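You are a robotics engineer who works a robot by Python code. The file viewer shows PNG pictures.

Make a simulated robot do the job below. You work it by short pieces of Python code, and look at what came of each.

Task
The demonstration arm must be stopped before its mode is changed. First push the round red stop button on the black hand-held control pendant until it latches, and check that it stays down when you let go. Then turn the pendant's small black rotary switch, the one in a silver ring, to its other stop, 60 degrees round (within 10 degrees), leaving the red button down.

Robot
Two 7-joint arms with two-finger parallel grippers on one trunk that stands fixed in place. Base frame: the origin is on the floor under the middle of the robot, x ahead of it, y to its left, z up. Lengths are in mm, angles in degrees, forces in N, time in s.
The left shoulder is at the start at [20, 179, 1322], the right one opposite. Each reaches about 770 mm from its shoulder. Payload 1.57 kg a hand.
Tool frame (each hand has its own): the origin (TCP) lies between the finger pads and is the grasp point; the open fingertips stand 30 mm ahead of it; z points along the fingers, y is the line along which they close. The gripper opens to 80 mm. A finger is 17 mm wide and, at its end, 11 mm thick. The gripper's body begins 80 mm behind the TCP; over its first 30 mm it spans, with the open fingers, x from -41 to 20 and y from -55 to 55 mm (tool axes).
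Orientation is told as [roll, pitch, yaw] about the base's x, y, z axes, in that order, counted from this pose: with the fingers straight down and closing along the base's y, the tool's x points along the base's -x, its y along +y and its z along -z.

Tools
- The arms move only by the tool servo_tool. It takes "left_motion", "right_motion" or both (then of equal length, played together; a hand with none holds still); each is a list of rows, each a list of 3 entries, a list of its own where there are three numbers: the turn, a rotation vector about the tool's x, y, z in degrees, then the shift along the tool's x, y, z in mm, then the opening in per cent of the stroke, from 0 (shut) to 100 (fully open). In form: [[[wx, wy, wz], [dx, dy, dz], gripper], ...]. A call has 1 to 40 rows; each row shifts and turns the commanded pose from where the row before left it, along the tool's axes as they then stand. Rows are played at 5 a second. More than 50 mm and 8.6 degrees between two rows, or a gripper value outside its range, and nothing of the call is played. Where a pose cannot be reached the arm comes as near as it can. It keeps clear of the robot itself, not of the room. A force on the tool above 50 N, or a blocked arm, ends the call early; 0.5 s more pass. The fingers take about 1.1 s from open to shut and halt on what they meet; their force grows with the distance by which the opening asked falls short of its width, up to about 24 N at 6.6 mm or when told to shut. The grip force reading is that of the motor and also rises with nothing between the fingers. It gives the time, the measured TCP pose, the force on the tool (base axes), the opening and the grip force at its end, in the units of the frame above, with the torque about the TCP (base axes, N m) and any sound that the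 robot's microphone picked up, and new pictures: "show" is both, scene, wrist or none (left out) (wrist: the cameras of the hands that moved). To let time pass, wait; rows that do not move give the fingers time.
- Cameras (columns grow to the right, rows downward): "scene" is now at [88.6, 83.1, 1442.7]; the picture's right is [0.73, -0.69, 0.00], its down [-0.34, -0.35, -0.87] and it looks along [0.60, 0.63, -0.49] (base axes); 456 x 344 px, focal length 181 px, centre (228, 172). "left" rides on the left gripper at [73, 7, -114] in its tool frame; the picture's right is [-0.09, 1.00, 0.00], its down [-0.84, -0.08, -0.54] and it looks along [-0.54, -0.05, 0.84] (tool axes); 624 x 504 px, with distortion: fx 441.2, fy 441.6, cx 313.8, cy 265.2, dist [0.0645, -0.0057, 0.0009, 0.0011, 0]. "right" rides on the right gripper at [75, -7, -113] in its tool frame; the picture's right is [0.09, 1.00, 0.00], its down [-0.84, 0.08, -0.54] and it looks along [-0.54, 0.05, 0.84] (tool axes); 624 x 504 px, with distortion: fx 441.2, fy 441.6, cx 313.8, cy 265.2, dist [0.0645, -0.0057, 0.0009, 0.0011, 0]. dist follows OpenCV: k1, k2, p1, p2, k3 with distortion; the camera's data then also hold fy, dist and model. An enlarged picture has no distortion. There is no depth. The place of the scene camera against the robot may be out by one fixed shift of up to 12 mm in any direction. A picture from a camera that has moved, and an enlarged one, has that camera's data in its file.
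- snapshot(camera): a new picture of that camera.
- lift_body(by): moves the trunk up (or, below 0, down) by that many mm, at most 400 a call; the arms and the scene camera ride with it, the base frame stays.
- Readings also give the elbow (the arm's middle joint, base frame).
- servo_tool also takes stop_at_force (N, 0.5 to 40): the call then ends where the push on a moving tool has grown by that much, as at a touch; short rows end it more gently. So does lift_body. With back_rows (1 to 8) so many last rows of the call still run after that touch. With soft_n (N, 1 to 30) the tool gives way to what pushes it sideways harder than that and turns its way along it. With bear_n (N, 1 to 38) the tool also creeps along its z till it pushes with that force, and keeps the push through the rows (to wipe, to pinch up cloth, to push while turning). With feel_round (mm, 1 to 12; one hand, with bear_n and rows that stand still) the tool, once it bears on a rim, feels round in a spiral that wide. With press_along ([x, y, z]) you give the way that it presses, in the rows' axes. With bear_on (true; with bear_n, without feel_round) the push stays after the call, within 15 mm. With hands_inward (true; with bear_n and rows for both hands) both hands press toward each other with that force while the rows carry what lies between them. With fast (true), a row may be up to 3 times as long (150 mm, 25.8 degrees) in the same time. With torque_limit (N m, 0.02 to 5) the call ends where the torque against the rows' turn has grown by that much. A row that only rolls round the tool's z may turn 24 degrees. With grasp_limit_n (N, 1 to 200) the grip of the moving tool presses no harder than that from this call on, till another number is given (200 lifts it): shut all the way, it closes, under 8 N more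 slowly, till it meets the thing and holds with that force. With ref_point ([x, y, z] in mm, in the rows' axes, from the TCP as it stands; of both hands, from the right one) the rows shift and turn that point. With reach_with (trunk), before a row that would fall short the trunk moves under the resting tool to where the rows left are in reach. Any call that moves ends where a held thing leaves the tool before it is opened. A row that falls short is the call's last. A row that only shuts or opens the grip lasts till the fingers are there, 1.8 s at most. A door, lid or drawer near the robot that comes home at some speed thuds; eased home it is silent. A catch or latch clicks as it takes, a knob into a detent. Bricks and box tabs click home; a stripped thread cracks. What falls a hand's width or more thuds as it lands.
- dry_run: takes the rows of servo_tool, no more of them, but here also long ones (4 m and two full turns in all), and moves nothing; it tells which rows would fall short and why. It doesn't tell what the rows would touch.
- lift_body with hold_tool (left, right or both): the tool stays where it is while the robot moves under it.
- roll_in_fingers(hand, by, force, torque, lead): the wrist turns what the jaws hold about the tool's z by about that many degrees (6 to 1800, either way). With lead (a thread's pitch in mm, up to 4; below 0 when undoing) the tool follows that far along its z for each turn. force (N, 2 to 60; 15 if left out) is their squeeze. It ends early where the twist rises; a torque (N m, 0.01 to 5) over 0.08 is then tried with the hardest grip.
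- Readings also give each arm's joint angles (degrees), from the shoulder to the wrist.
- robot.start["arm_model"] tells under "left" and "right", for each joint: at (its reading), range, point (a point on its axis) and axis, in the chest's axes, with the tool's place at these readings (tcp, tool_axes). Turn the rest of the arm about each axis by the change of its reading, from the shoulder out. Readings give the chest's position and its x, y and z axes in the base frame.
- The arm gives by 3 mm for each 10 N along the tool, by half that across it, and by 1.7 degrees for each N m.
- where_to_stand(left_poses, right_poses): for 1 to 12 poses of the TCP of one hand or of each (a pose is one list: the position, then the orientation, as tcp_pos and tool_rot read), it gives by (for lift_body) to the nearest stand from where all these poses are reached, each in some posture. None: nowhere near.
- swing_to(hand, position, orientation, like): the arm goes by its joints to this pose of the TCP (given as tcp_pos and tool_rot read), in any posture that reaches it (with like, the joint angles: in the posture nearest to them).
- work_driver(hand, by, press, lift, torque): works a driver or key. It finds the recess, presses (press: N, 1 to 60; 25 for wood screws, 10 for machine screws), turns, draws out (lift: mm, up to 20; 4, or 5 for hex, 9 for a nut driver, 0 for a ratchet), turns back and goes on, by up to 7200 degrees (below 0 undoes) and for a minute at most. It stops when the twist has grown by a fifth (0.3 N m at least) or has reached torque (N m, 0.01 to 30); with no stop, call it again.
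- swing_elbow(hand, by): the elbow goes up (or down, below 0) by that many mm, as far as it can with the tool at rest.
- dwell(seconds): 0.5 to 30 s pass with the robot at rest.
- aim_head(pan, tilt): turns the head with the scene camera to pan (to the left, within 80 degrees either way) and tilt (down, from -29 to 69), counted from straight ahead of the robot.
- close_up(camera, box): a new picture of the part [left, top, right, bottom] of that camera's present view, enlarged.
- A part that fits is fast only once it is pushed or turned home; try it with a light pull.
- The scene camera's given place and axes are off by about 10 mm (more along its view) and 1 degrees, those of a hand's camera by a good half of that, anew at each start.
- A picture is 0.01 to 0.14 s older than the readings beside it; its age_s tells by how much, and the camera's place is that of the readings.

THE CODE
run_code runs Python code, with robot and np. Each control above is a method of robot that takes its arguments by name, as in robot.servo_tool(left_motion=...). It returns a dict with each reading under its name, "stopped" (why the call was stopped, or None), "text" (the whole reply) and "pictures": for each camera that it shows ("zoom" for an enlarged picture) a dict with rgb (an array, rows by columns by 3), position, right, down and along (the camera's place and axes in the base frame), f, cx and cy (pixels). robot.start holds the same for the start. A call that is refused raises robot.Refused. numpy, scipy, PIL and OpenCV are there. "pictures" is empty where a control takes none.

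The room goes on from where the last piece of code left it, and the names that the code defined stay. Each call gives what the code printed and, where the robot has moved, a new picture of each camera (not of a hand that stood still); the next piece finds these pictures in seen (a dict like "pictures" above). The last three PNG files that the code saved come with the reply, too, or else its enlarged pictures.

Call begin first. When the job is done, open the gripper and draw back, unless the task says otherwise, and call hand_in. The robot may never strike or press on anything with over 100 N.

Request:
begin()

```text
The code runs in /workdir/runs/start0.
clock: 0.0
left_tcp_pos: [256.1, 386.2, 1255.5]
left_tool_rot: [-0.1, -0.1, 0.0]
left_contact_force: [-0.2, 0.0, -0.2]
left_ft_torque: [0.01, 0.01, 0.02]
left_opening: 80.1
left_grasp_force: 0.0
left_joint angles: [27.7, 111.5, -12.1, 116.1, 114.7, -96.3, 20.0]
left_elbow: [-4.0, 452.2, 1425.1]
right_tcp_pos: [399.1, 29.8, 1244.6]
right_tool_rot: [0.1, -0.1, -0.1]
right_contact_force: [0.3, -0.5, -0.5]
right_ft_torque: [-0.05, 0.0, 0.03]
right_opening: 80.2
right_grasp_force: 0.1
right_joint angles: [107.3, 12.8, -87.1, 84.4, -73.7, 98.1, -106.8]
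right_elbow: [297.1, -214.0, 1408.6]
trunk travel left (down, up): [-375.0, 195.0]
chest position: [-0.2, 0.1, 1321.8]
chest axes: [[1.0, 0.0, 0.0], [0.0, 1.0, 0.0], [0.0, 0.0, 1.0]]
head pan, tilt: [46.6, 29.2]
at 0 s; pictures: scene, right, left
```

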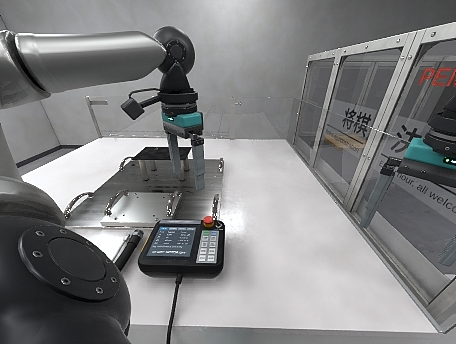

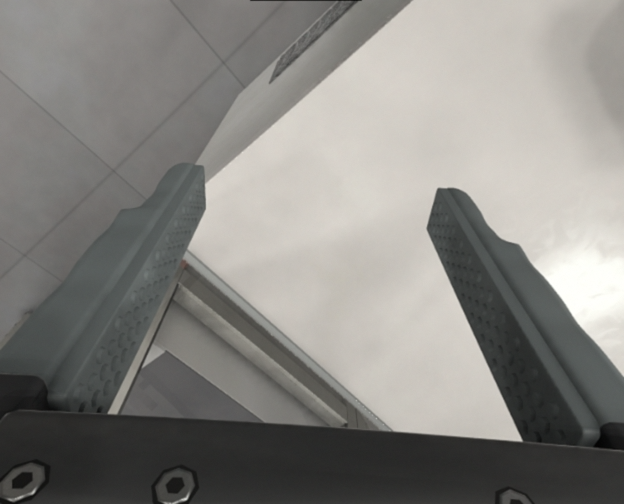

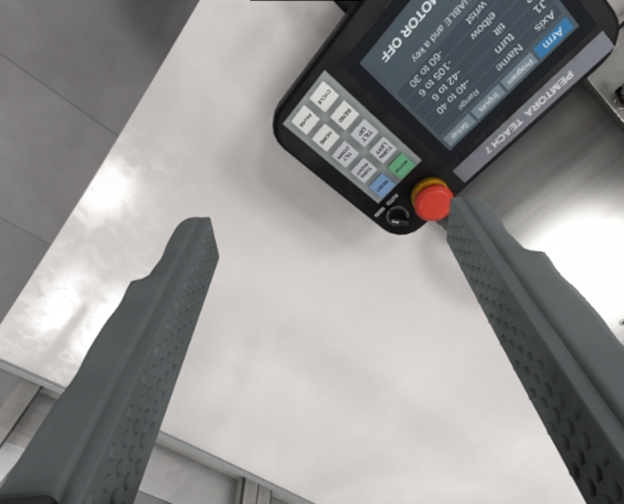

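```python
import numpy as np
print(robot.start.keys())
for k,p in robot.start['pictures'].items():
    print(k,{a:b for a,b in p.items() if a!='rgb'})
r=robot.close_up(camera='left',box=[350,140,480,250])
from PIL import Image
Image.fromarray(r['pictures']['zoom']['rgb']).save('a.png')
print({a:b for a,b in r['pictures']['zoom'].items() if a!='rgb'})
r=robot.close_up(camera='scene',box=[125,190,245,290])
Image.fromarray(r['pictures']['zoom']['rgb']).save('b.png')
print({a:b for a,b in r['pictures']['zoom'].items() if a!='rgb'})
print(robot.start['arm_model'])
```

```text
dict_keys(['stopped', 'text', 'clock', 'left_tcp_pos', 'left_tool_rot', 'left_contact_force', 'left_ft_torque', 'left_opening', 'left_grasp_force', 'left_joint angles', 'left_elbow', 'right_tcp_pos', 'right_tool_rot', 'right_contact_force', 'right_ft_torque', 'right_opening', 'right_grasp_force', 'right_joint angles', 'right_elbow', 'trunk travel left (down, up)', 'chest position', 'chest axes', 'head pan, tilt', 'pictures', 'arm_model'])
scene {'position': array([  88.6,   83.1, 1442.7]), 'right': array([ 0.7269, -0.6868,  0.    ]), 'down': array([-0.3355, -0.355 , -0.8726]), 'along': array([ 0.5993,  0.6342, -0.4884]), 'f': 180.8, 'cx': 228.0, 'cy': 172.0, 'age_s': 0.023}
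right {'position': array([ 323.4,   23.3, 1358.8]), 'right': array([-0.0907,  0.9959,  0.0018]), 'down': array([0.836 , 0.0752, 0.5435]), 'along': array([ 0.5411,  0.0509, -0.8394]), 'f': 441.2, 'cx': 313.8, 'cy': 265.2, 'fy': 441.6, 'dist': array([ 0.0645, -0.0057,  0.0009,  0.0011,  0.    ]), 'model': 'radial', 'age_s': 0.026}
left {'position': array([ 186.1,  391.7, 1369.6]), 'right': array([ 9.050e-02,  9.959e-01, -4.000e-04]), 'down': array([ 0.8371, -0.0759,  0.5418]), 'along': array([ 0.5396, -0.0492, -0.8405]), 'f': 441.2, 'cx': 313.8, 'cy': 265.2, 'fy': 441.6, 'dist': array([ 0.0645, -0.0057,  0.0009,  0.0011,  0.    ]), 'model': 'radial', 'age_s': 0.042}
{'position': array([ 186.1,  391.7, 1369.6]), 'right': array([ 9.050e-02,  9.959e-01, -4.000e-04]), 'down': array([ 0.8371, -0.0759,  0.5418]), 'along': array([ 0.5396, -0.0492, -0.8405]), 'f': 2028.6, 'cx': -149.0, 'cy': 572.4, 'age_s': 0.042}
{'position': array([  88.6,   83.1, 1442.7]), 'right': array([ 0.7269, -0.6868,  0.    ]), 'down': array([-0.3355, -0.355 , -0.8726]), 'along': array([ 0.5993,  0.6342, -0.4884]), 'f': 622.0, 'cx': 375.9, 'cy': -61.9, 'age_s': 0.023}
{'left': {'at': [27.66, 111.52, -12.11, 116.07, 114.67, -96.28, 20.02], 'range': [[-66.0, 170.0], [-23.0, 147.0], [-147.0, 147.0], [2.0, 144.0], [-164.0, 164.0], [-115.0, 115.0], [-172.0, 172.0]], 'point': [[20.0, 113.2, 0.0], [20.0, 179.2, 0.0], [5.1, 260.5, 28.4], [-2.5, 452.3, 102.6], [85.4, 447.7, 123.8], [256.1, 385.6, 143.8], [256.2, 385.6, 88.8]], 'axis': [[0.0, -1.0, 0.0], [0.8857, 0.0, 0.4643], [0.1703, -0.9303, -0.3249], [0.2365, 0.3586, -0.903], [-0.9341, 0.3397, -0.1098], [-0.3417, -0.9398, -0.0006], [-0.0005, -0.0004, 1.0]], 'slides': [False, False, False, False, False, False, False], 'tcp': [256.3, 385.7, -66.2], 'tool_axes': [[-1.0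, -0.0006, -0.0005], [-0.0006, 1.0, 0.0004], [0.0005, 0.0004, -1.0]]}, 'right': {'at': [107.3, 12.84, -87.08, 84.4, -73.74, 98.1, -106.76], 'range': [[-66.0, 170.0], [-23.0, 147.0], [-147.0, 147.0], [2.0, 144.0], [-164.0, 164.0], [-115.0, 115.0], [-172.0, 172.0]], 'point': [[20.0, -113.2, 0.0], [20.0, -179.2, 0.0], [101.3, -198.6, 25.3], [296.6, -216.4, 87.7], [347.0, -143.8, 107.8], [399.4, 29.3, 133.8], [399.4, 29.4, 78.8]], 'axis': [[0.0, -1.0, 0.0], [0.2974, 0.0, -0.9547], [0.9309, -0.2223, 0.29], [-0.3079, -0.0497, 0.9501], [0.2866, 0.9474, 0.1425], [-0.9571, 0.2896, -0.0002], [0.0007, 0.0015, -1.0]], 'slides': [False, False, False, False, False, False, False], 'tcp': [399.5, 29.6, -76.2], 'tool_axes': [[-1.0, 0.0013, -0.0007], [0.0013, 1.0, 0.0015], [0.0007, 0.0015, -1.0]]}}
at 0 s; pictures: a.png, b.png
```

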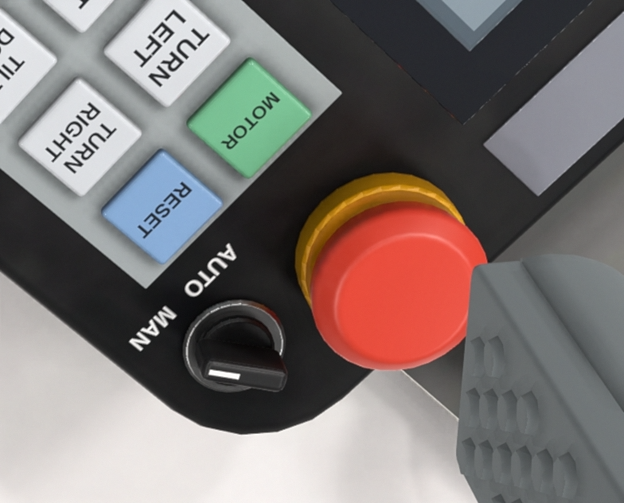

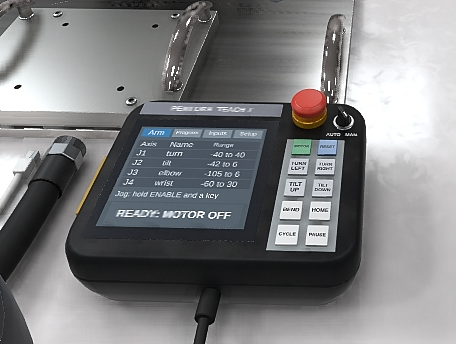

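```python
import cv2
from scipy.spatial.transform import Rotation as Rot
def ray(p,u,v):
    if 'dist' in p and p.get('dist') is not None:
        K=np.array([[p['f'],0,p['cx']],[0,p.get('fy',p['f']),p['cy']],[0,0,1]])
        x,y=cv2.undistortPoints(np.array([[[u,v]]],float),K,np.array(p['dist'],float))[0,0]
    else:
        x=(u-p['cx'])/p['f'];y=(v-p['cy'])/p['f']
    d=np.array(p['along'])+x*np.array(p['right'])+y*np.array(p['down'])
    return np.array(p['position'],float),d/np.linalg.norm(d)
def tri(rays):
    A=np.zeros((3,3));b=np.zeros(3)
    for o,d in rays:
        M=np.eye(3)-np.outer(d,d);A+=M;b+=M@o
    x=np.linalg.solve(A,b)
    return x,[round(float(np.linalg.norm(np.cross(x-o,d))),2) for o,d in rays]
def onz(r,z):
    o,d=r;return o+d*(z-o[2])/d[2]
def proj(p,X):
    d=np.array(X)-p['position']
    x=d@p['right']/(d@p['along']);y=d@p['down']/(d@p['along'])
    if p.get('dist') is not None:
        k1,k2,p1,p2,k3=p['dist'];r2=x*x+y*y
        s=1+k1*r2+k2*r2*r2
        x,y=x*s+2*p1*x*y+p2*(r2+2*x*x),y*s+p1*(r2+2*y*y)+2*p2*x*y
    return np.array([p['cx']+p['f']*x,p['cy']+p.get('fy',p['f'])*y])
zl={'position': np.array([ 186.1,  391.7, 1369.6]), 'right': np.array([ 9.050e-02,  9.959e-01, -4.000e-04]), 'down': np.array([ 0.8371, -0.0759,  0.5418]), 'along': np.array([ 0.5396, -0.0492, -0.8405]), 'f': 2028.6, 'cx': -149.0, 'cy': 572.4}
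zs=r['pictures']['zoom']
np.set_printoptions(precision=2,suppress=True)
for n,a,b in [('red',(405,290),(309,98)),('sw',(245,370),(342,116)),('motor',(250,117),(302,147)),('reset',(162,205),(327,147)),('turnleft',(167,47),(299,166)),('turnright',(80,136),(325,167))]:
    print(n,tri([ray(zl,*a),ray(zs,*b)]))
```

```text
red (array([380.3 , 494.11, 968.12]), [1.87, 1.87])
sw (array([401.98, 462.82, 952.32]), [4.51, 4.51])
motor (array([347.25, 464.64, 943.06]), [2.51, 2.51])
reset (array([364.58, 444.97, 945.99]), [2.69, 2.69])
turnleft (array([329.74, 446.61, 944.  ]), [2.45, 2.45])
turnright (array([347.46, 427.43, 944.89]), [2.58, 2.58])
at 0 s; pictures: none, as the robot has not moved
```

```python
R0=np.diag([-1.,1,-1])
def Rof(rpy): return Rot.from_euler('xyz',rpy,degrees=True).as_matrix()@R0
def rpyof(R): return Rot.from_matrix(R@R0.T).as_euler('xyz',degrees=True)
state={'left':(np.array(robot.start['left_tcp_pos'],float),Rof(robot.start['left_tool_rot']))}
last=robot.start
def upd(r):
    global last
    last=r
    state['left']=(np.array(r['left_tcp_pos'],float),Rof(r['left_tool_rot']))
def rows_to(pos,rpy,grip,step=30,astep=6,frm=None,n=None):
    p0,Ra=frm or state['left']
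    Rb=Rof(rpy); pos=np.array(pos,float)
    rv=Rot.from_matrix(Ra.T@Rb).as_rotvec()
    if n is None: n=max(1,int(np.ceil(np.linalg.norm(pos-p0)/step)),int(np.ceil(np.degrees(np.linalg.norm(rv))/astep)))
    rows=[];R=Ra
    for i in range(n):
        rows.append([list(np.degrees(rv)/n),list(R.T@(pos-p0)/n),grip])
        R=R@Rot.from_rotvec(rv/n).as_matrix()
    return rows
def rep(r):
    print('stopped',r['stopped'],'| pos',r['left_tcp_pos'],'rot',r['left_tool_rot'],'F',r['left_contact_force'],'T',r['left_ft_torque'],'open',r['left_opening'],'grip',r['left_grasp_force'],'j',r['left_joint angles'],'elbow',r['left_elbow'])
def go(pos,rpy,grip,step=30,astep=6,hold=1,**kw):
    rows=rows_to(pos,rpy,grip,step,astep)+[[[0,0,0],[0,0,0],grip]]*hold
    r=robot.servo_tool(left_motion=rows,**kw);upd(r);rep(r);return r
def save(p,n): Image.fromarray(p['rgb']).save(n)
def zoomat(X,half=45,name='z.png',cam='left'):
    p=robot.snapshot(camera=cam)['pictures'][cam]
    u,v=proj(p,X)
    h=half*504/624
    z=robot.close_up(camera=cam,box=[int(u-half),int(v-h),int(u+half),int(v+h)])['pictures']['zoom']
    save(z,name);return z
print(robot.dry_run(left_motion=rows_to([380,475,1100],[0,0,0],100))['text'])
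r=go([380,475,1100],[0,0,0],100,show='both')
print(r['text'])
z1=zoomat([388,478,955],80,'z1.png')
```

```text
every row is in reach
stopped None | pos [378.0, 472.1, 1099.0] rot [-0.1, -0.1, 0.0] F [0.3, 0.4, 0.0] T [0.01, -0.04, 0.01] open 80.1 grip 0.1 j [-42.4, 113.9, 18.7, 80.5, 113.1, -68.5, -1.4] elbow [125.7, 443.2, 1395.3]
clock: 2.2
left_tcp_pos: [378.0, 472.1, 1099.0]
left_tool_rot: [-0.1, -0.1, 0.0]
left_contact_force: [0.3, 0.4, 0.0]
left_ft_torque: [0.01, -0.04, 0.01]
left_opening: 80.1
left_grasp_force: 0.1
left_joint angles: [-42.4, 113.9, 18.7, 80.5, 113.1, -68.5, -1.4]
left_elbow: [125.7, 443.2, 1395.3]
right_tcp_pos: [398.9, 29.7, 1244.8]
right_tool_rot: [0.1, -0.2, -0.1]
right_contact_force: [-0.1, -0.8, -0.1]
right_ft_torque: [0.01, 0.0, -0.01]
right_opening: 80.2
right_grasp_force: 0.0
right_joint angles: [107.3, 12.8, -87.1, 84.4, -73.7, 98.1, -106.8]
right_elbow: [297.1, -214.0, 1408.6]
left joints allow a turn about the tool's z of: [170.0, -200.0]
trunk travel left (down, up): [-375.0, 195.0]
chest position: [-0.5, 0.0, 1321.8]
chest axes: [[1.0, 0.0, 0.0002], [0.0, 1.0, 0.0001], [-0.0002, -0.0001, 1.0]]
head pan, tilt: [46.6, 29.2]
at 2 s; pictures: scene, left, z1.png
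```

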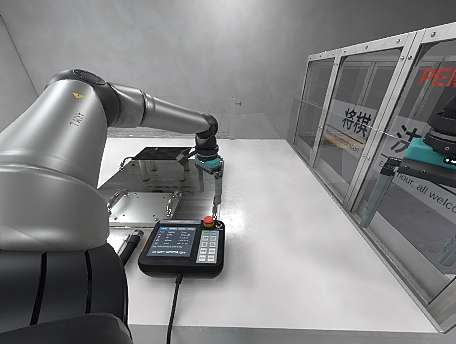

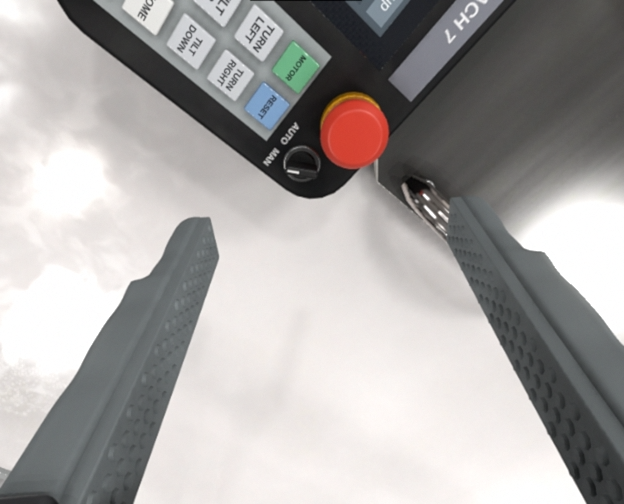

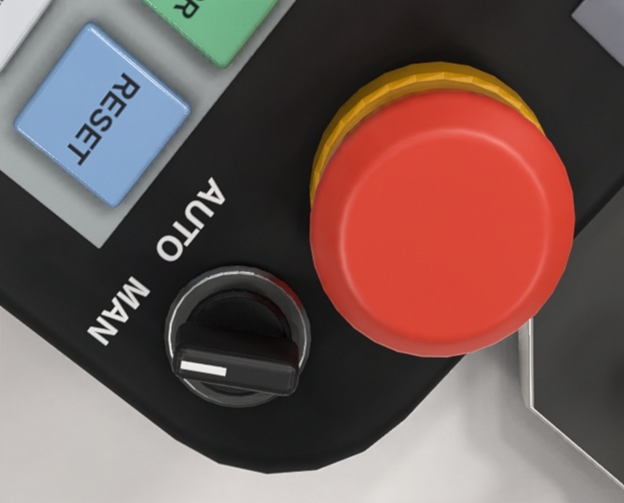

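```python
views={'z0':zl,'z1':z1}
r=robot.dwell(seconds=0.5);upd(r);rep(r)
r=go([450,475,1070],[0,0,0],100,hold=3,show='none')
z2=zoomat([388,478,955],90,'z2.png');views['z2']=z2
print({a:b for a,b in z2.items() if a!='rgb'})
r=go([330,475,1060],[0,0,0],100,hold=3,show='none')
z3=zoomat([388,478,955],90,'z3.png');views['z3']=z3
print({a:b for a,b in z3.items() if a!='rgb'})
```

```text
stopped None | pos [378.2, 472.2, 1098.7] rot [-0.1, -0.1, 0.0] F [-0.6, 0.3, 0.9] T [0.0, -0.02, 0.01] open 80.1 grip 0.0 j [-42.3, 113.9, 18.7, 80.6, 113.1, -68.4, -1.3] elbow [125.7, 443.2, 1395.3]
stopped None | pos [450.5, 478.2, 1069.2] rot [0.0, 0.2, 0.0] F [0.4, 0.2, -0.6] T [0.01, 0.01, 0.01] open 80.1 grip 0.0 j [-67.5, 131.4, 23.3, 52.7, 135.6, -64.6, -15.8] elbow [216.5, 389.7, 1382.4]
Traceback (most recent call last):
  File "code4", line 5, in <module>
    z2=zoomat([388,478,955],90,'z2.png');views['z2']=z2
  File "code3", line 31, in zoomat
    z=robot.close_up(camera=cam,box=[int(u-half),int(v-h),int(u+half),int(v+h)])['pictures']['zoom']
      ~~~~~~~~~~~~~~^^^^^^^^^^^^^^^^^^^^^^^^^^^^^^^^^^^^^^^^^^^^^^^^^^^^^^^^^^^^
Refused: -70 is not a number from 0 to 504
at 4 s; pictures: scene, left
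```

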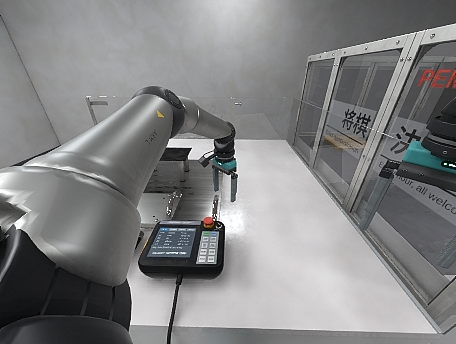

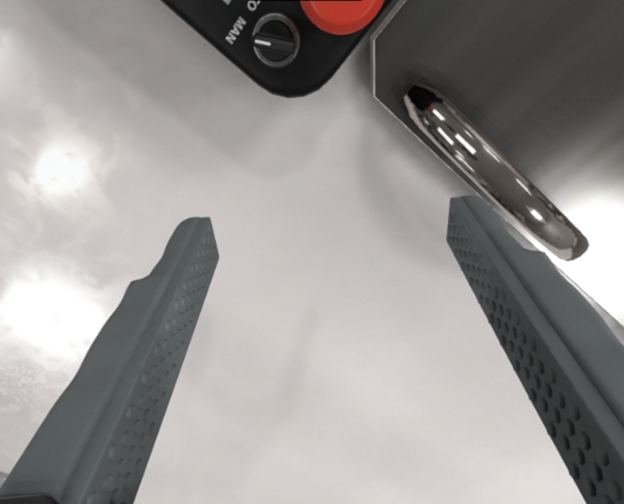

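```python
def zoomat(X,half=45,name='z.png',cam='left'):
    p=robot.snapshot(camera=cam)['pictures'][cam]
    H,W=p['rgb'].shape[:2]
    u,v=proj(p,X)
    h=half*H/W
    u=np.clip(u,half,W-half);v=np.clip(v,h+1,H-h-1)
    z=robot.close_up(camera=cam,box=[int(u-half),int(v-h),int(u+half),int(v+h)])['pictures']['zoom']
    z=dict(z);z['tcp']=state['left']
    save(z,name);return z
views['z0']['tcp']=(np.array(robot.start['left_tcp_pos'],float),Rof(robot.start['left_tool_rot']))
views['z1']['tcp']=(np.array([378.0, 472.1, 1099.0]),Rof([-0.1,-0.1,0]))
z2=zoomat([388,478,955],90,'z2.png');views['z2']=z2
r=go([340,475,1050],[0,0,0],100,hold=3,show='none')
z3=zoomat([388,478,955],90,'z3.png');views['z3']=z3
r=go([385,460,1050],[0,0,-80],100,hold=3,show='none')
z4=zoomat([388,478,955],90,'z4.png');views['z4']=z4
```

```text
stopped None | pos [340.4, 475.4, 1051.4] rot [0.2, -0.1, 0.0] F [0.5, 0.1, 0.4] T [-0.07, 0.03, 0.02] open 80.1 grip 0.1 j [-37.2, 119.8, -4.5, 88.3, 122.7, -49.8, -4.7] elbow [130.0, 433.7, 1420.9]
stopped None | pos [386.2, 459.3, 1051.0] rot [-0.2, 0.3, -80.0] F [0.2, -0.6, 0.0] T [0.02, 0.0, -0.04] open 80.1 grip 0.0 j [-52.4, 118.2, 18.0, 80.2, 116.7, -58.3, -80.3] elbow [152.0, 433.4, 1392.3]
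at 9 s; pictures: scene, left, z2.png, z3.png, z4.png
```

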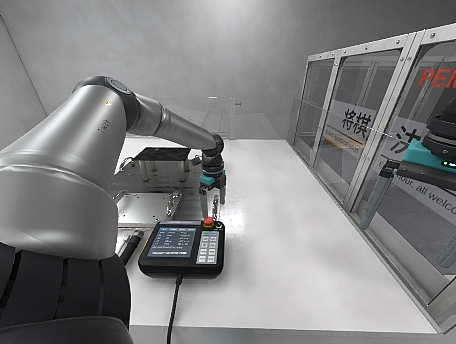

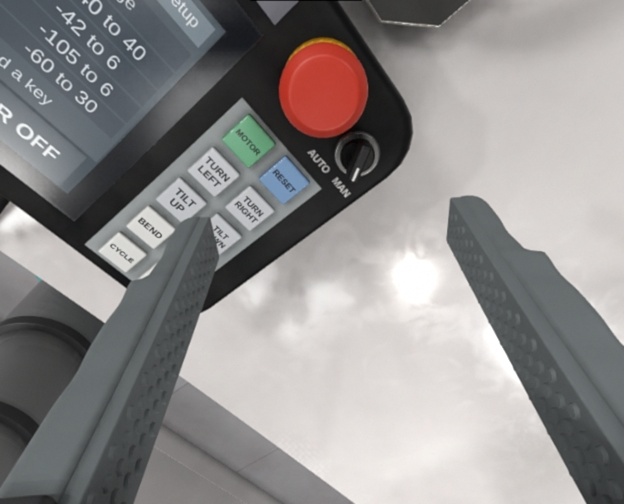

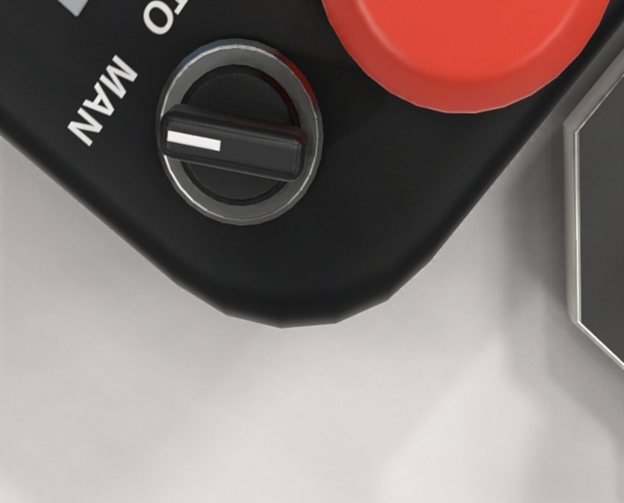

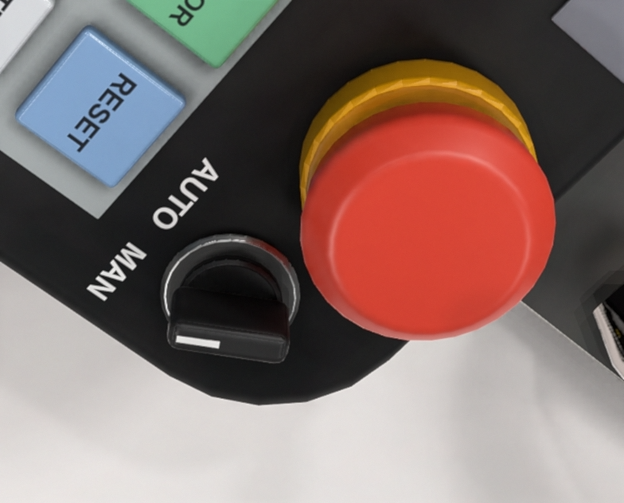

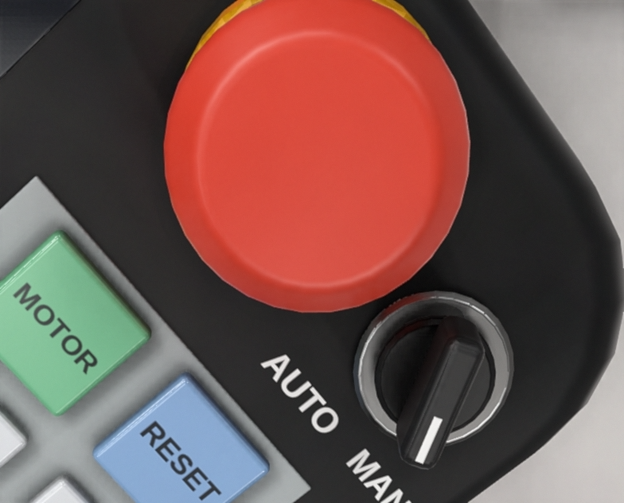

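```python
r=go([375,455,1060],[0,0,-140],100,hold=3,show='none')
z5=zoomat([388,478,955],100,'z5.png');views['z5']=z5
r=go([385,470,1065],[0,0,0],100,hold=1,show='none')
r=go([380,460,1065],[0,0,60],100,hold=3,show='none')
z6=zoomat([388,478,955],100,'z6.png');views['z6']=z6
```

```text
stopped None | pos [375.3, 455.5, 1059.2] rot [0.6, 0.1, -139.8] F [0.4, 0.5, -0.4] T [0.0, 0.0, 0.0] open 80.1 grip 0.1 j [-50.1, 111.8, 23.3, 84.6, 108.8, -63.1, -136.3] elbow [129.0, 445.5, 1381.3]
stopped None | pos [383.8, 469.5, 1065.0] rot [0.0, 0.2, -0.1] F [-0.7, 0.0, -0.6] T [0.0, -0.02, 0.0] open 80.1 grip 0.0 j [-47.0, 124.3, 5.9, 79.0, 128.3, -54.5, -7.1] elbow [161.1, 417.8, 1416.0]
stopped None | pos [380.4, 459.2, 1064.7] rot [0.1, 0.2, 60.2] F [-0.9, 0.9, -0.1] T [0.01, 0.01, -0.01] open 80.1 grip 0.1 j [-45.6, 130.0, -2.2, 81.7, 137.2, -48.8, 49.8] elbow [171.5, 400.6, 1436.2]
at 20 s; pictures: scene, left, z5.png, z6.png
```

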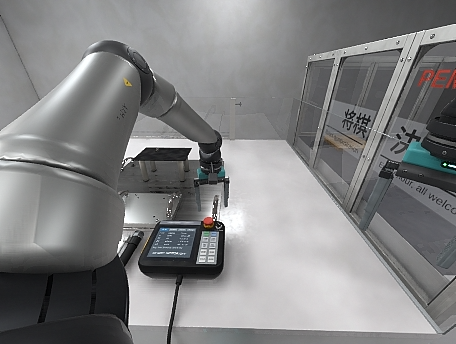

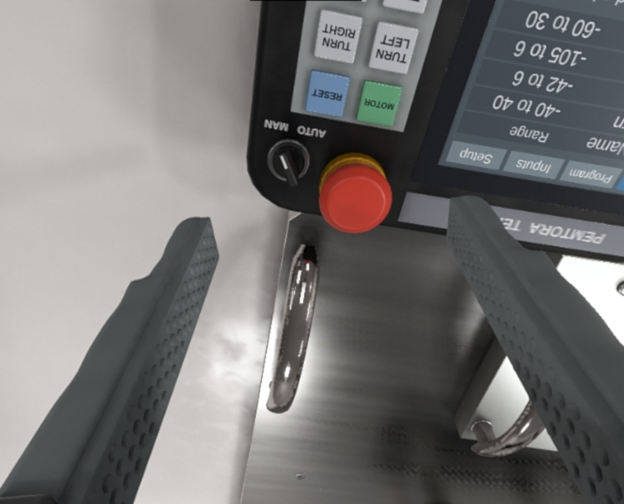

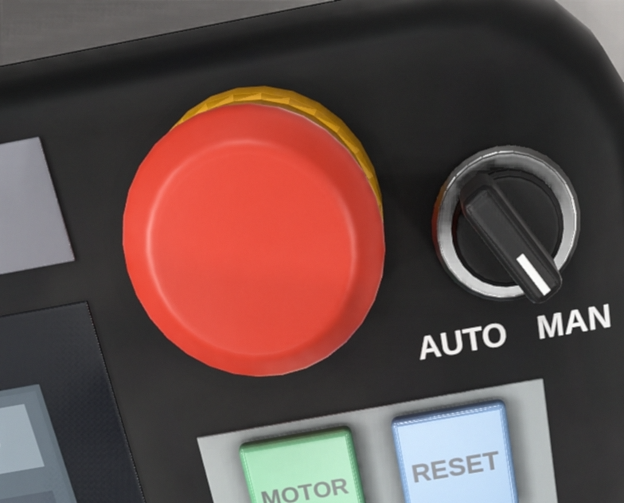

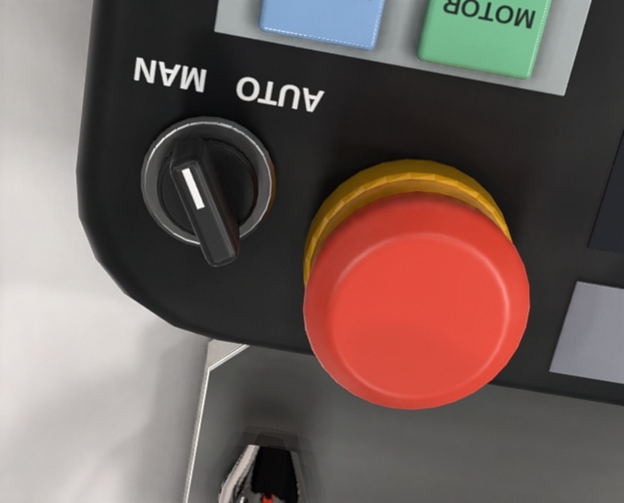

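```python
from scipy.optimize import least_squares
obs={
'in':{'z0':(240,377),'z1':(226,372),'z2':(221,145),'z3':(220,345),'z4':(437,419),'z5':(521,256),'z6':(200,207)},
'out':{'z0':(209,372),'z1':(181,366),'z2':(167,137),'z3':(176,339),'z4':(423,459),'z5':(546,293),'z6':(185,169)},
'c1':{'z0':(146,288),'z1':(101,248),'z3':(98,218),'z5':(543,379),'z6':(215,31)},
'c2':{'z0':(342,93),'z4':(37,177),'z5':(197,437),'z6':(564,96)},
'red':{'z0':(405,293),'z1':(443,236),'z3':(435,237),'z4':(318,160),'z5':(251,249),'z6':(418,313)},
'ring':{'z1':(238,336),'z2':(240,131),'z4':(434,368),'z5':(508,222),'z6':(207,181)},
'lab':{'z0':(485,145),'z1':(573,15),'z3':(552,19),'z5':(75,260),'z6':(577,281)},
}
names=list(obs)
def corr(p,c):
    P,R=p['tcp']
    q=dict(p)
    dR=R@Rot.from_rotvec(np.radians(c[3:6])).as_matrix()@R.T
    q['position']=np.array(p['position'])+R@c[:3]
    for k in('right','down','along'): q[k]=dR@np.array(p[k])
    return q
def res(x):
    c=x[:6];o=[]
    for i,n in enumerate(names):
        X=x[6+3*i:9+3*i]
        for v,uv in obs[n].items():
            p=corr(views[v],c)
            dist=np.linalg.norm(X-p['position'])
            o+=list((proj(p,X)-uv)*dist/p['f']/0.4)
    o+=list(c[:3]/4)+list(c[3:]/0.5)
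    return np.array(o)
x0=np.concatenate([np.zeros(6)]+[tri([ray(views[v],*uv) for v,uv in obs[n].items()])[0] for n in names])
for n in names: print(n,tri([ray(views[v],*uv) for v,uv in obs[n].items()]))
s=least_squares(res,x0)
cal=s.x[:6];print('cal',cal,'rms',np.sqrt(np.mean(s.fun**2))*0.4)
sd=np.sqrt(np.diag(np.linalg.inv(s.jac.T@s.jac)));print(sd[:9])
PT={n:s.x[6+3*i:9+3*i] for i,n in enumerate(names)}
for n in names: print(n,tri([ray(corr(views[v],cal),*uv) for v,uv in obs[n].items()]))
d=PT['out']-PT['in'];print('pointer az',np.degrees(np.arctan2(d[1],d[0])))
d=PT['c1']-PT['c2'];print('keypad az',np.degrees(np.arctan2(d[1],d[0])))
for v in views:
    P,R=views[v]['tcp'];print(v,R.T@(views[v]['position']-P),R.T@views[v]['along'])
```

```text
in (array([403.7 , 459.74, 958.78]), [1.46, 3.21, 4.36, 2.62, 4.19, 7.76, 5.18])
out (array([402.07, 453.02, 958.44]), [1.34, 3.15, 4.02, 2.42, 4.41, 7.39, 5.35])
c1 (array([386.92, 440.51, 942.76]), [1.86, 4.1, 2.7, 7.43, 4.7])
c2 (array([345.71, 481.25, 944.03]), [2.56, 3.65, 5.23, 6.08])
red (array([383.35, 493.25, 965.23]), [1.69, 3.52, 3.68, 4.11, 7.16, 5.49])
ring (array([404.24, 460.75, 942.24]), [3.61, 4.81, 3.95, 7.4, 5.26])
lab (array([358.9 , 514.68, 943.02]), [2.21, 3.94, 2.82, 7.73, 4.49])
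cal [-0.04 -5.83 -2.68  0.18  0.35 -0.96] rms 0.5585789444298821
[0.32 0.29 3.87 0.08 0.07 0.11 0.18 0.16 3.92]
in (array([402.8 , 457.1 , 958.01]), [0.15, 1.42, 0.92, 0.52, 0.45, 0.3, 0.64])
out (array([401.23, 450.28, 957.74]), [0.24, 1.55, 0.76, 0.59, 0.31, 0.39, 0.39])
c1 (array([387.25, 437.75, 940.65]), [0.19, 1.42, 0.78, 0.47, 0.25])
c2 (array([343.23, 480.39, 941.11]), [0.15, 0.44, 0.19, 0.24])
red (array([381.71, 491.38, 964.6 ]), [0.49, 1.62, 0.78, 0.31, 0.44, 0.37])
ring (array([403.35, 458.59, 941.02]), [1.19, 1.34, 0.39, 0.36, 0.79])
lab (array([357.78, 512.69, 940.77]), [0.03, 1.26, 0.69, 0.47, 0.29])
pointer az -103.03214431626367
keypad az -44.07029664202873
z0 [  69.8     5.3  -114.23] [-0.54 -0.05  0.84]
z1 [  69.7     8.5  -113.74] [-0.54 -0.05  0.84]
z2 [  71.61    7.5  -116.65] [-0.54 -0.05  0.84]
z3 [  71.7    6.5 -113.6] [-0.54 -0.05  0.84]
z4 [  73.11    6.49 -114.84] [-0.54 -0.05  0.84]
z5 [  72.84    8.51 -114.19] [-0.54 -0.05  0.84]
z6 [  71.71    5.8  -114.44] [-0.54 -0.05  0.84]
at 20 s; pictures: none, as the robot has not moved
```

```python
p_open=robot.snapshot(camera='left')['pictures']['left'];p_open=dict(p_open);p_open['tcp']=state['left']
pc=corr(p_open,cal);P,R=state['left']
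for y in(-40,40):
    for x in(-8.5,-5,5,8.5): print(x,y,proj(pc,P+R@[x,y,30]))
r=go([381.7,491.4,1020],[0,0,77],0,hold=6,show='both')
z7=zoomat(PT['red']+[0,0,10],110,'z7.png');views['z7']=z7
P,R=state['left'];pc=corr(z7,cal)
for n in PT: print(n,proj(pc,PT[n]))
for y in(-11,0,11):
    for x in(-8.5,8.5): print(x,y,proj(pc,P+R@[x,y,30]))
```

```text
-8.5 -40 [225.96 240.67]
-5 -40 [224.25 232.59]
5 -40 [219.12 208.42]
8.5 -40 [217.24 199.56]
-8.5 40 [438.   226.61]
-5 40 [438.74 218.17]
5 40 [441.   192.88]
8.5 40 [441.84 183.6 ]
stopped None | pos [380.0, 491.2, 1017.5] rot [0.0, -0.5, 76.8] F [0.0, -0.4, 0.3] T [0.01, 0.0, 0.03] open 0.0 grip 16.4 j [-57.5, 127.1, 2.6, 72.5, 139.4, -46.4, 60.1] elbow [183.3, 410.9, 1398.2]
in [131.87  22.8 ]
out [124.03 -29.87]
c1 [ 198.03 -178.18]
c2 [567.94  21.73]
red [348.9  219.11]
ring [146.46   2.64]
lab [519.31 234.99]
-8.5 -11 [286.37 349.65]
8.5 -11 [274.82 232.33]
-8.5 0 [368.29 344.4 ]
8.5 0 [361.39 226.44]
-8.5 11 [450.65 339.12]
8.5 11 [448.47 220.5 ]
at 22 s; pictures: scene, left, z7.png
```

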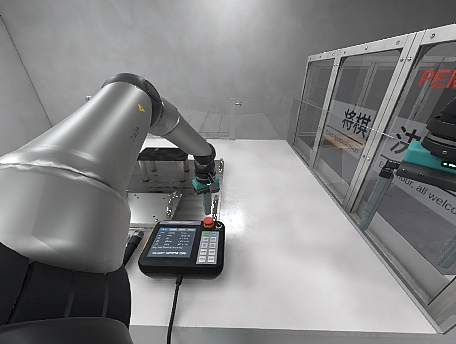

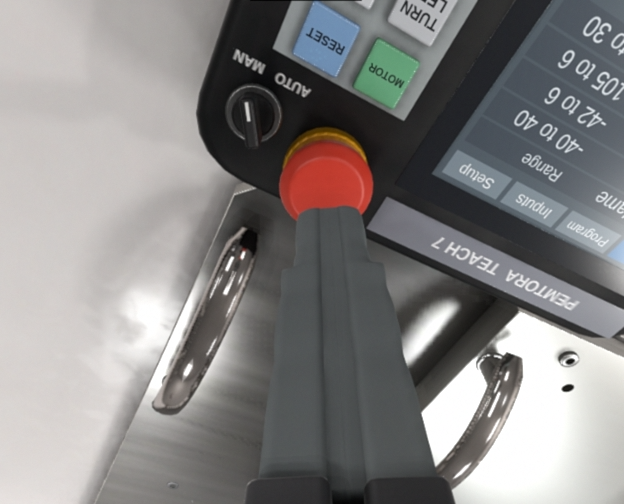

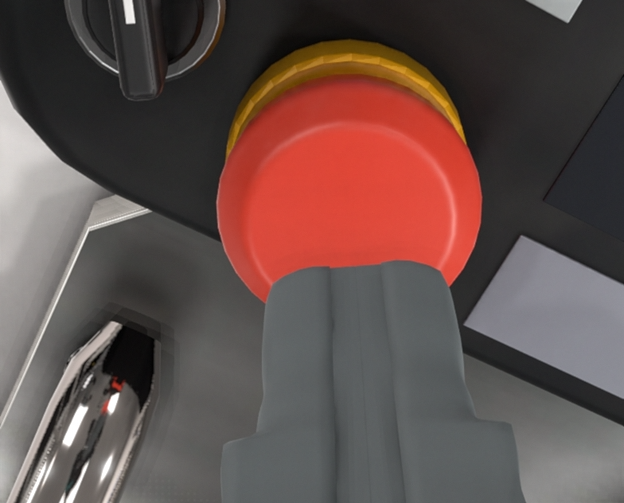

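```python
r=go([381.5,491.4,1005],[0,0,77],0,hold=2,show='none',stop_at_force=3)
rows=[[[0,0,0],[0,0,1.5],0]]*24
r=robot.servo_tool(left_motion=rows,stop_at_force=2.5,show='both');upd(r);rep(r);print(r['text'][:400])
z8=zoomat(PT['red'],110,'z8.png')
```

```text
stopped None | pos [381.2, 492.2, 1006.7] rot [-0.1, 0.2, 76.7] F [0.2, -0.5, 0.2] T [0.02, -0.01, 0.0] open 0.0 grip 16.3 j [-61.2, 126.7, 5.2, 70.0, 140.5, -46.5, 58.6] elbow [187.3, 409.8, 1386.8]
stopped stopped in row 13 (left hand): the force on the tool changed by as much as was asked; the commanded pose now lies on the row's line, as far along as the tool got | pos [383.9, 492.4, 989.9] rot [-0.1, 0.2, 76.7] F [0.4, 0.1, 0.6] T [0.01, 0.0, 0.01] open 0.0 grip 16.6 j [-65.9, 126.8, 7.9, 67.5, 141.3, -45.5, 57.7] elbow [193.9, 411.6, 1374.4]
clock: 26.4
left_tcp_pos: [383.9, 492.4, 989.9]
left_tool_rot: [-0.1, 0.2, 76.7]
left_contact_force: [0.4, 0.1, 0.6]
left_ft_torque: [0.01, 0.0, 0.01]
left_opening: 0.0
left_grasp_force: 16.6
left_joint angles: [-65.9, 126.8, 7.9, 67.5, 141.3, -45.5, 57.7]
left_elbow: [193.9, 411.6, 1374.4]
right_tcp_pos: [399.1, 29.8, 1244.6]
right_tool_rot: [0.1, -0.1, -0.1]
right_contact_force: [-0.1, 1.0, 0.4]
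at 26 s; pictures: scene, left, z8.png
```

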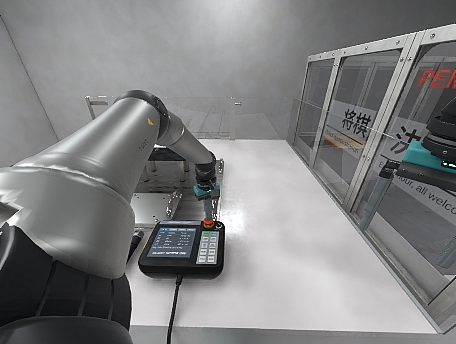

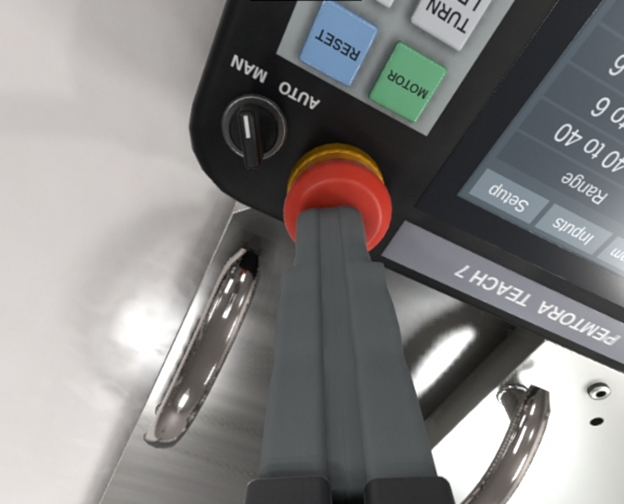

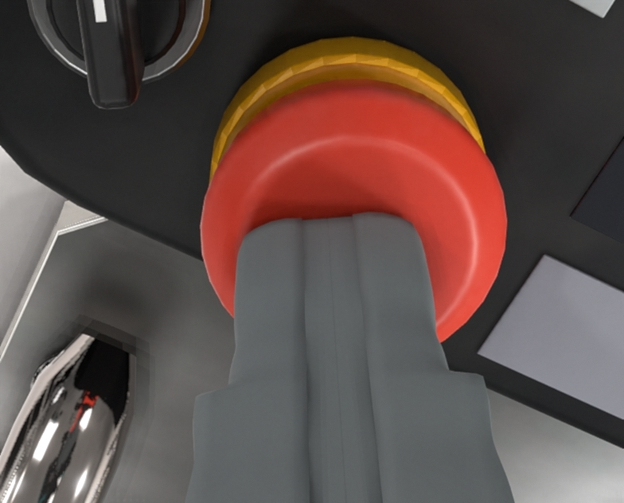

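```python
def rel(d,g,w=(0,0,0),n=1,hold=0,**kw):
    rows=[[list(np.array(w,float)/n),list(np.array(d,float)/n),g]]*n+[[[0,0,0],[0,0,0],g]]*hold
    r=robot.servo_tool(left_motion=rows,**kw);upd(r);return r
def extra(r): return [l for l in r['text'].split('\n') if any(w in l.lower() for w in('sound','click','heard','thud','microph'))]
r=rel([0,0,-2],0,hold=1);r=rel([1.5,2.3,0],0,hold=2);rep(r)
for i in range(10):
    r=rel([0,0,1.5],0,hold=2,stop_at_force=25)
    print(r['left_tcp_pos'],r['left_contact_force'],r['left_ft_torque'],r['stopped'],extra(r))
    if r['left_contact_force'][2]>22 or r['stopped'] or extra(r): break
z9=zoomat(PT['red'],110,'z9.png')
```

```text
stopped None | pos [380.8, 491.1, 992.9] rot [-0.1, 0.2, 76.7] F [0.6, 0.1, 0.1] T [0.02, 0.01, 0.02] open 0.0 grip 16.1 j [-64.2, 126.5, 6.7, 69.3, 140.5, -45.0, 58.5] elbow [190.5, 412.2, 1376.8]
[380.8, 491.9, 990.6] [0.2, 0.0, -0.2] [0.01, 0.01, 0.0] None []
[381.1, 491.5, 990.3] [-1.0, 1.0, 1.8] [0.07, 0.01, -0.01] None []
[381.1, 491.4, 990.2] [-1.5, 0.7, 4.0] [0.01, 0.04, 0.02] None []
[380.9, 491.2, 989.9] [-2.6, 0.7, 7.1] [0.02, 0.04, 0.0] None []
[380.9, 491.2, 989.7] [-2.0, 0.8, 11.6] [0.04, 0.06, 0.05] None []
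[382.1, 490.0, 985.1] [-2.2, -1.0, 5.8] [-0.02, 0.06, 0.04] None []
[382.1, 489.9, 985.1] [-0.2, -0.5, 7.1] [0.03, 0.02, 0.0] None []
[382.1, 490.0, 985.1] [-2.0, -0.8, 7.0] [0.02, 0.08, 0.01] None []
[382.1, 490.0, 985.1] [-2.5, -1.3, 10.4] [0.0, 0.09, 0.01] None []
[382.0, 489.9, 985.1] [-3.8, -2.1, 9.9] [-0.06, 0.15, -0.02] None []
at 36 s; pictures: scene, left, z9.png
```

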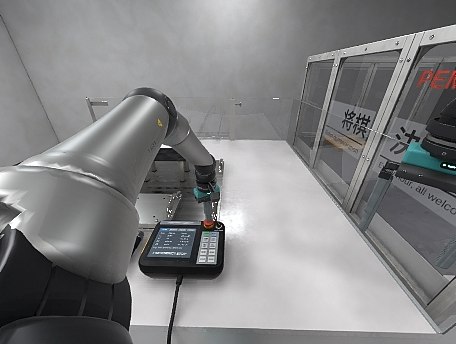

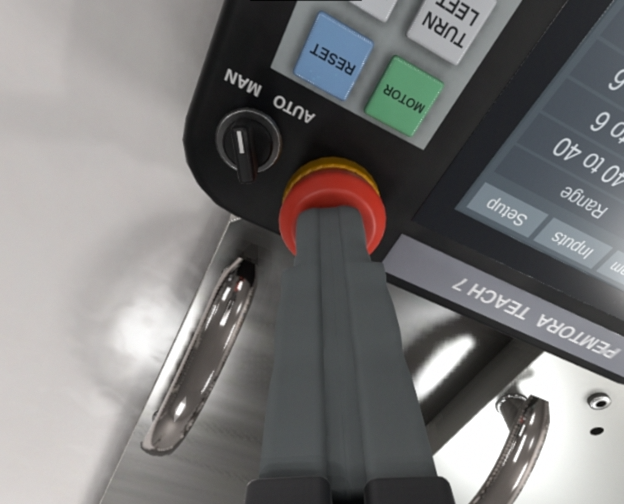

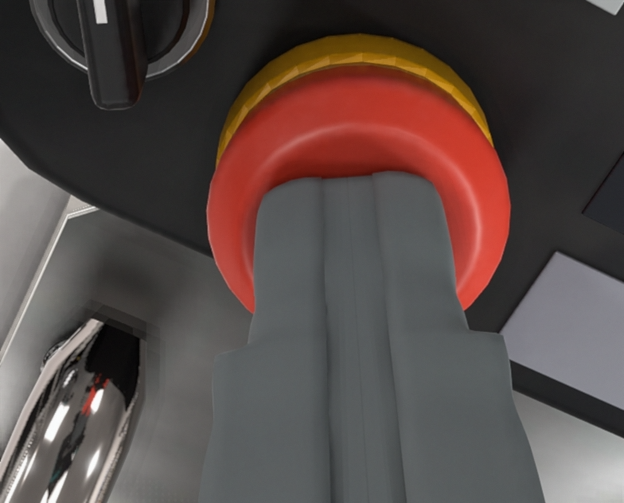

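```python
for i in range(3):
    r=rel([0,0,1.5],0,hold=2,stop_at_force=15)
    print(r['left_tcp_pos'],r['left_contact_force'],r['left_ft_torque'],r['stopped'],extra(r))
    if r['left_contact_force'][2]>17 or r['stopped']: break
print(r['text'])
r=rel([0,0,-20],0,n=5,hold=1);rep(r);print(extra(r))
r=go([380.0,491.2,1017.5],[0,0,77],0,hold=6,show='both');print(extra(r))
z10=zoomat(PT['red']+[0,0,10],110,'z10.png');views['z10']=z10
zs2=robot.close_up(camera='scene',box=[125,190,245,290])['pictures']['zoom'];save(zs2,'s2.png')
```

```text
[382.0, 490.0, 985.1] [-2.5, -3.4, 9.1] [-0.08, 0.08, 0.0] None []
[382.0, 490.0, 985.1] [-3.0, -2.6, 9.3] [-0.1, 0.08, 0.05] None []
[382.0, 489.8, 985.1] [-2.7, -2.0, 11.5] [-0.17, 0.14, -0.04] None []
clock: 38.3
left_tcp_pos: [382.0, 489.8, 985.1]
left_tool_rot: [-0.3, -0.3, 77.2]
left_contact_force: [-2.7, -2.0, 11.5]
left_mean force: [-2.69, -3.0, 11.45]
left_ft_torque: [-0.17, 0.14, -0.04]
left_opening: 0.0
left_grasp_force: 16.7
left_joint angles: [-66.0, 130.7, 1.4, 68.6, 150.2, -41.3, 53.9]
left_elbow: [206.7, 400.3, 1378.8]
right_tcp_pos: [399.3, 27.9, 1247.2]
right_tool_rot: [0.1, -0.2, -0.1]
right_contact_force: [-0.5, 0.9, 0.3]
right_mean force: [-0.19, -0.1, -0.12]
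right_ft_torque: [-0.01, -0.02, 0.01]
right_opening: 80.2
right_grasp_force: 0.1
right_joint angles: [106.7, 13.0, -87.4, 85.0, -74.2, 97.5, -106.5]
right_elbow: [296.4, -218.8, 1412.0]
left joints allow a turn about the tool's z of: [230.0, -120.0]
trunk travel left (down, up): [-379.0, 191.0]
chest position: [-0.6, -2.3, 1327.9]
chest axes: [[1.0, 0.0, 0.0009], [0.0, 1.0, 0.001], [-0.0009, -0.001, 1.0]]
head pan, tilt: [46.6, 29.2]
stopped None | pos [380.3, 492.4, 998.4] rot [-0.3, -0.3, 77.2] F [0.1, -0.1, -0.6] T [0.03, 0.02, 0.0] open 0.0 grip 16.5 j [-63.2, 126.8, 5.5, 69.9, 140.7, -44.4, 59.0] elbow [192.8, 411.2, 1383.1]
[]
stopped None | pos [378.7, 490.4, 1020.1] rot [-0.3, -0.3, 77.2] F [0.1, -0.8, -0.2] T [-0.01, 0.0, 0.01] open 0.0 grip 16.6 j [-55.7, 126.8, 2.0, 73.2, 139.1, -46.9, 60.5] elbow [180.3, 410.3, 1396.1]
[]
at 41 s; pictures: scene, left, z10.png, s2.png
```

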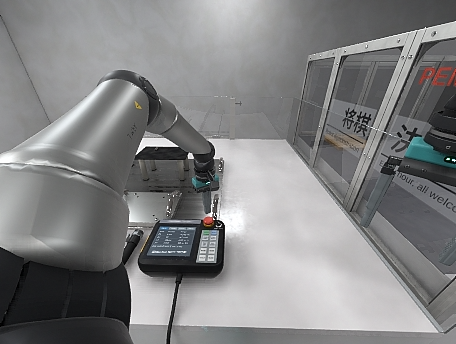

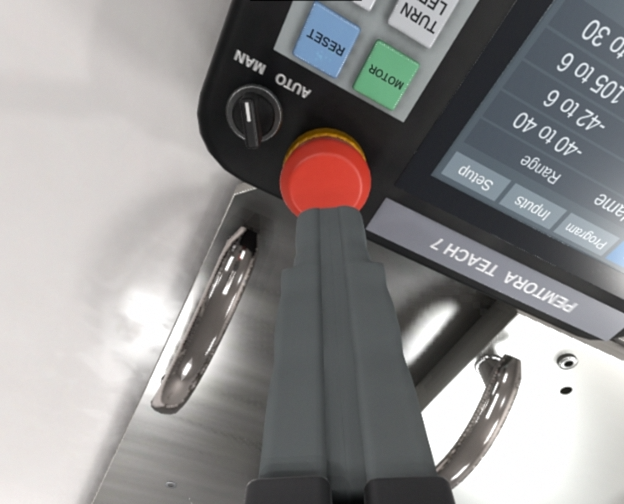

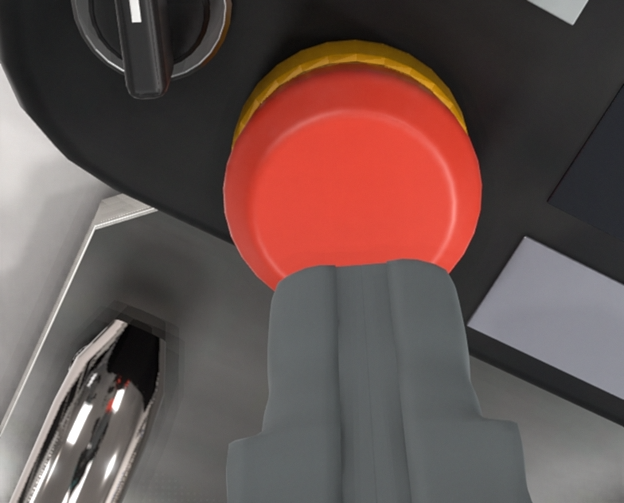

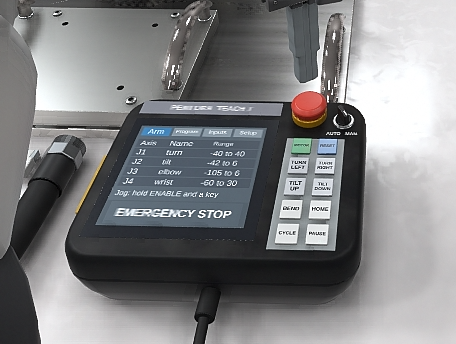

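```python
AX=np.array([403.2,458.6,958.])
Rg=Rof([0,0,77]);print(Rg)
tgt=AX+Rg[:,0]*2.0
r=go([tgt[0],tgt[1],1015],[0,0,77],18,hold=3,show='none')
r=go([tgt[0],tgt[1],992],[0,0,77],18,step=5,hold=3,show='both',stop_at_force=3)
z11=zoomat(AX,70,'z11.png');views['z11']=z11
P,R=state['left'];pc=corr(z11,cal)
for n in PT: print(n,proj(pc,PT[n]))
o=r['left_opening']/2
for y in(-o,0,o):
    for x in(-8.5,8.5): print(x,y,proj(pc,P+R@[x,y,25]))
print({a:b for a,b in z11.items() if a!='rgb'})
```

```text
[[-0.22 -0.97  0.  ]
 [-0.97  0.22  0.  ]
 [ 0.    0.   -1.  ]]
stopped None | pos [403.4, 457.8, 1013.0] rot [-0.1, 0.0, 76.6] F [-1.1, 0.2, 0.2] T [0.01, 0.0, 0.04] open 13.9 grip 0.1 j [-60.1, 130.5, 7.4, 73.0, 138.4, -47.1, 65.3] elbow [198.9, 399.4, 1392.0]
stopped None | pos [404.7, 455.1, 993.0] rot [0.4, -0.1, 77.1] F [0.0, 0.4, 0.2] T [0.04, 0.03, 0.02] open 13.9 grip 0.0 j [-64.4, 131.1, 8.9, 71.6, 138.7, -45.3, 65.9] elbow [209.2, 395.2, 1380.2]
in [375.7  228.28]
out [371.52 151.24]
c1 [ 478.48 -102.06]
c2 [1045.62  192.56]
red [708.4  527.69]
ring [367.01 163.25]
lab [932.26 502.62]
-8.5 -6.95 [275.32 364.72]
8.5 -6.95 [258.41 176.86]
-8.5 0 [358.81 359.38]
8.5 0 [346.79 170.83]
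-8.5 6.95 [442.61 354.03]
8.5 6.95 [435.52 164.78]
{'position': array([ 383.1,  385.6, 1107.8]), 'right': array([-0.95,  0.31,  0.01]), 'down': array([0.27, 0.8 , 0.54]), 'along': array([ 0.16,  0.52, -0.84]), 'f': 1970.6, 'cx': 284.6, 'cy': 463.6, 'age_s': 0.021, 'tcp': (array([404.7, 455.1, 993. ]), array([[-0.22, -0.97, -0.01],
       [-0.97,  0.22,  0.  ],
       [-0.  ,  0.01, -1.  ]]))}
at 44 s; pictures: scene, left, z11.png
```

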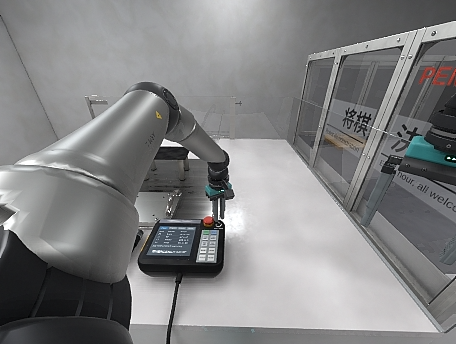

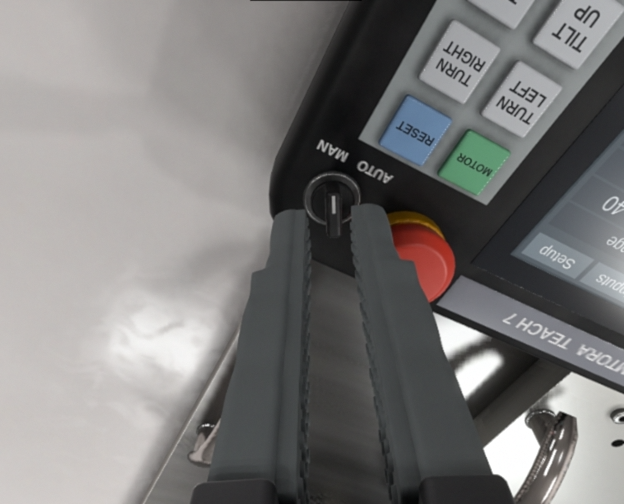

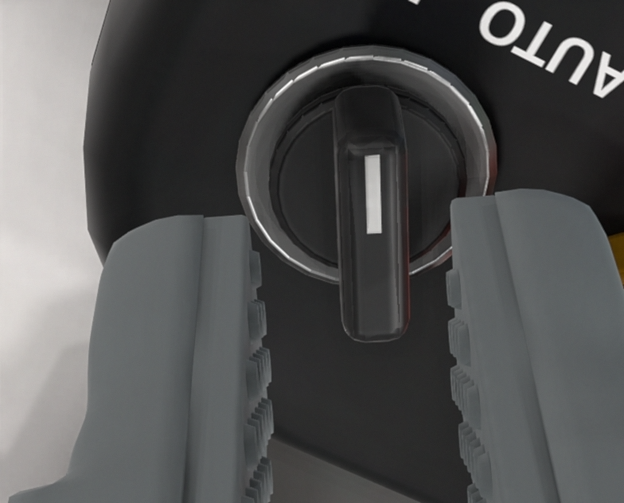

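```python
r=rel([-1.5,2.0,4],15,n=2,hold=3,stop_at_force=3);rep(r)
z12=zoomat(AX,70,'z12.png')
P,R=state['left'];print('axis in tool',R.T@(AX-P))
```

```text
stopped None | pos [402.1, 458.1, 988.2] rot [0.4, -0.1, 77.1] F [-0.9, -0.3, -0.1] T [0.0, -0.03, -0.01] open 12.1 grip 0.0 j [-65.2, 130.7, 9.2, 71.2, 138.7, -45.0, 65.5] elbow [208.4, 396.4, 1374.7]
axis in tool [-0.68 -1.17 30.19]
at 45 s; pictures: scene, left, z12.png
```

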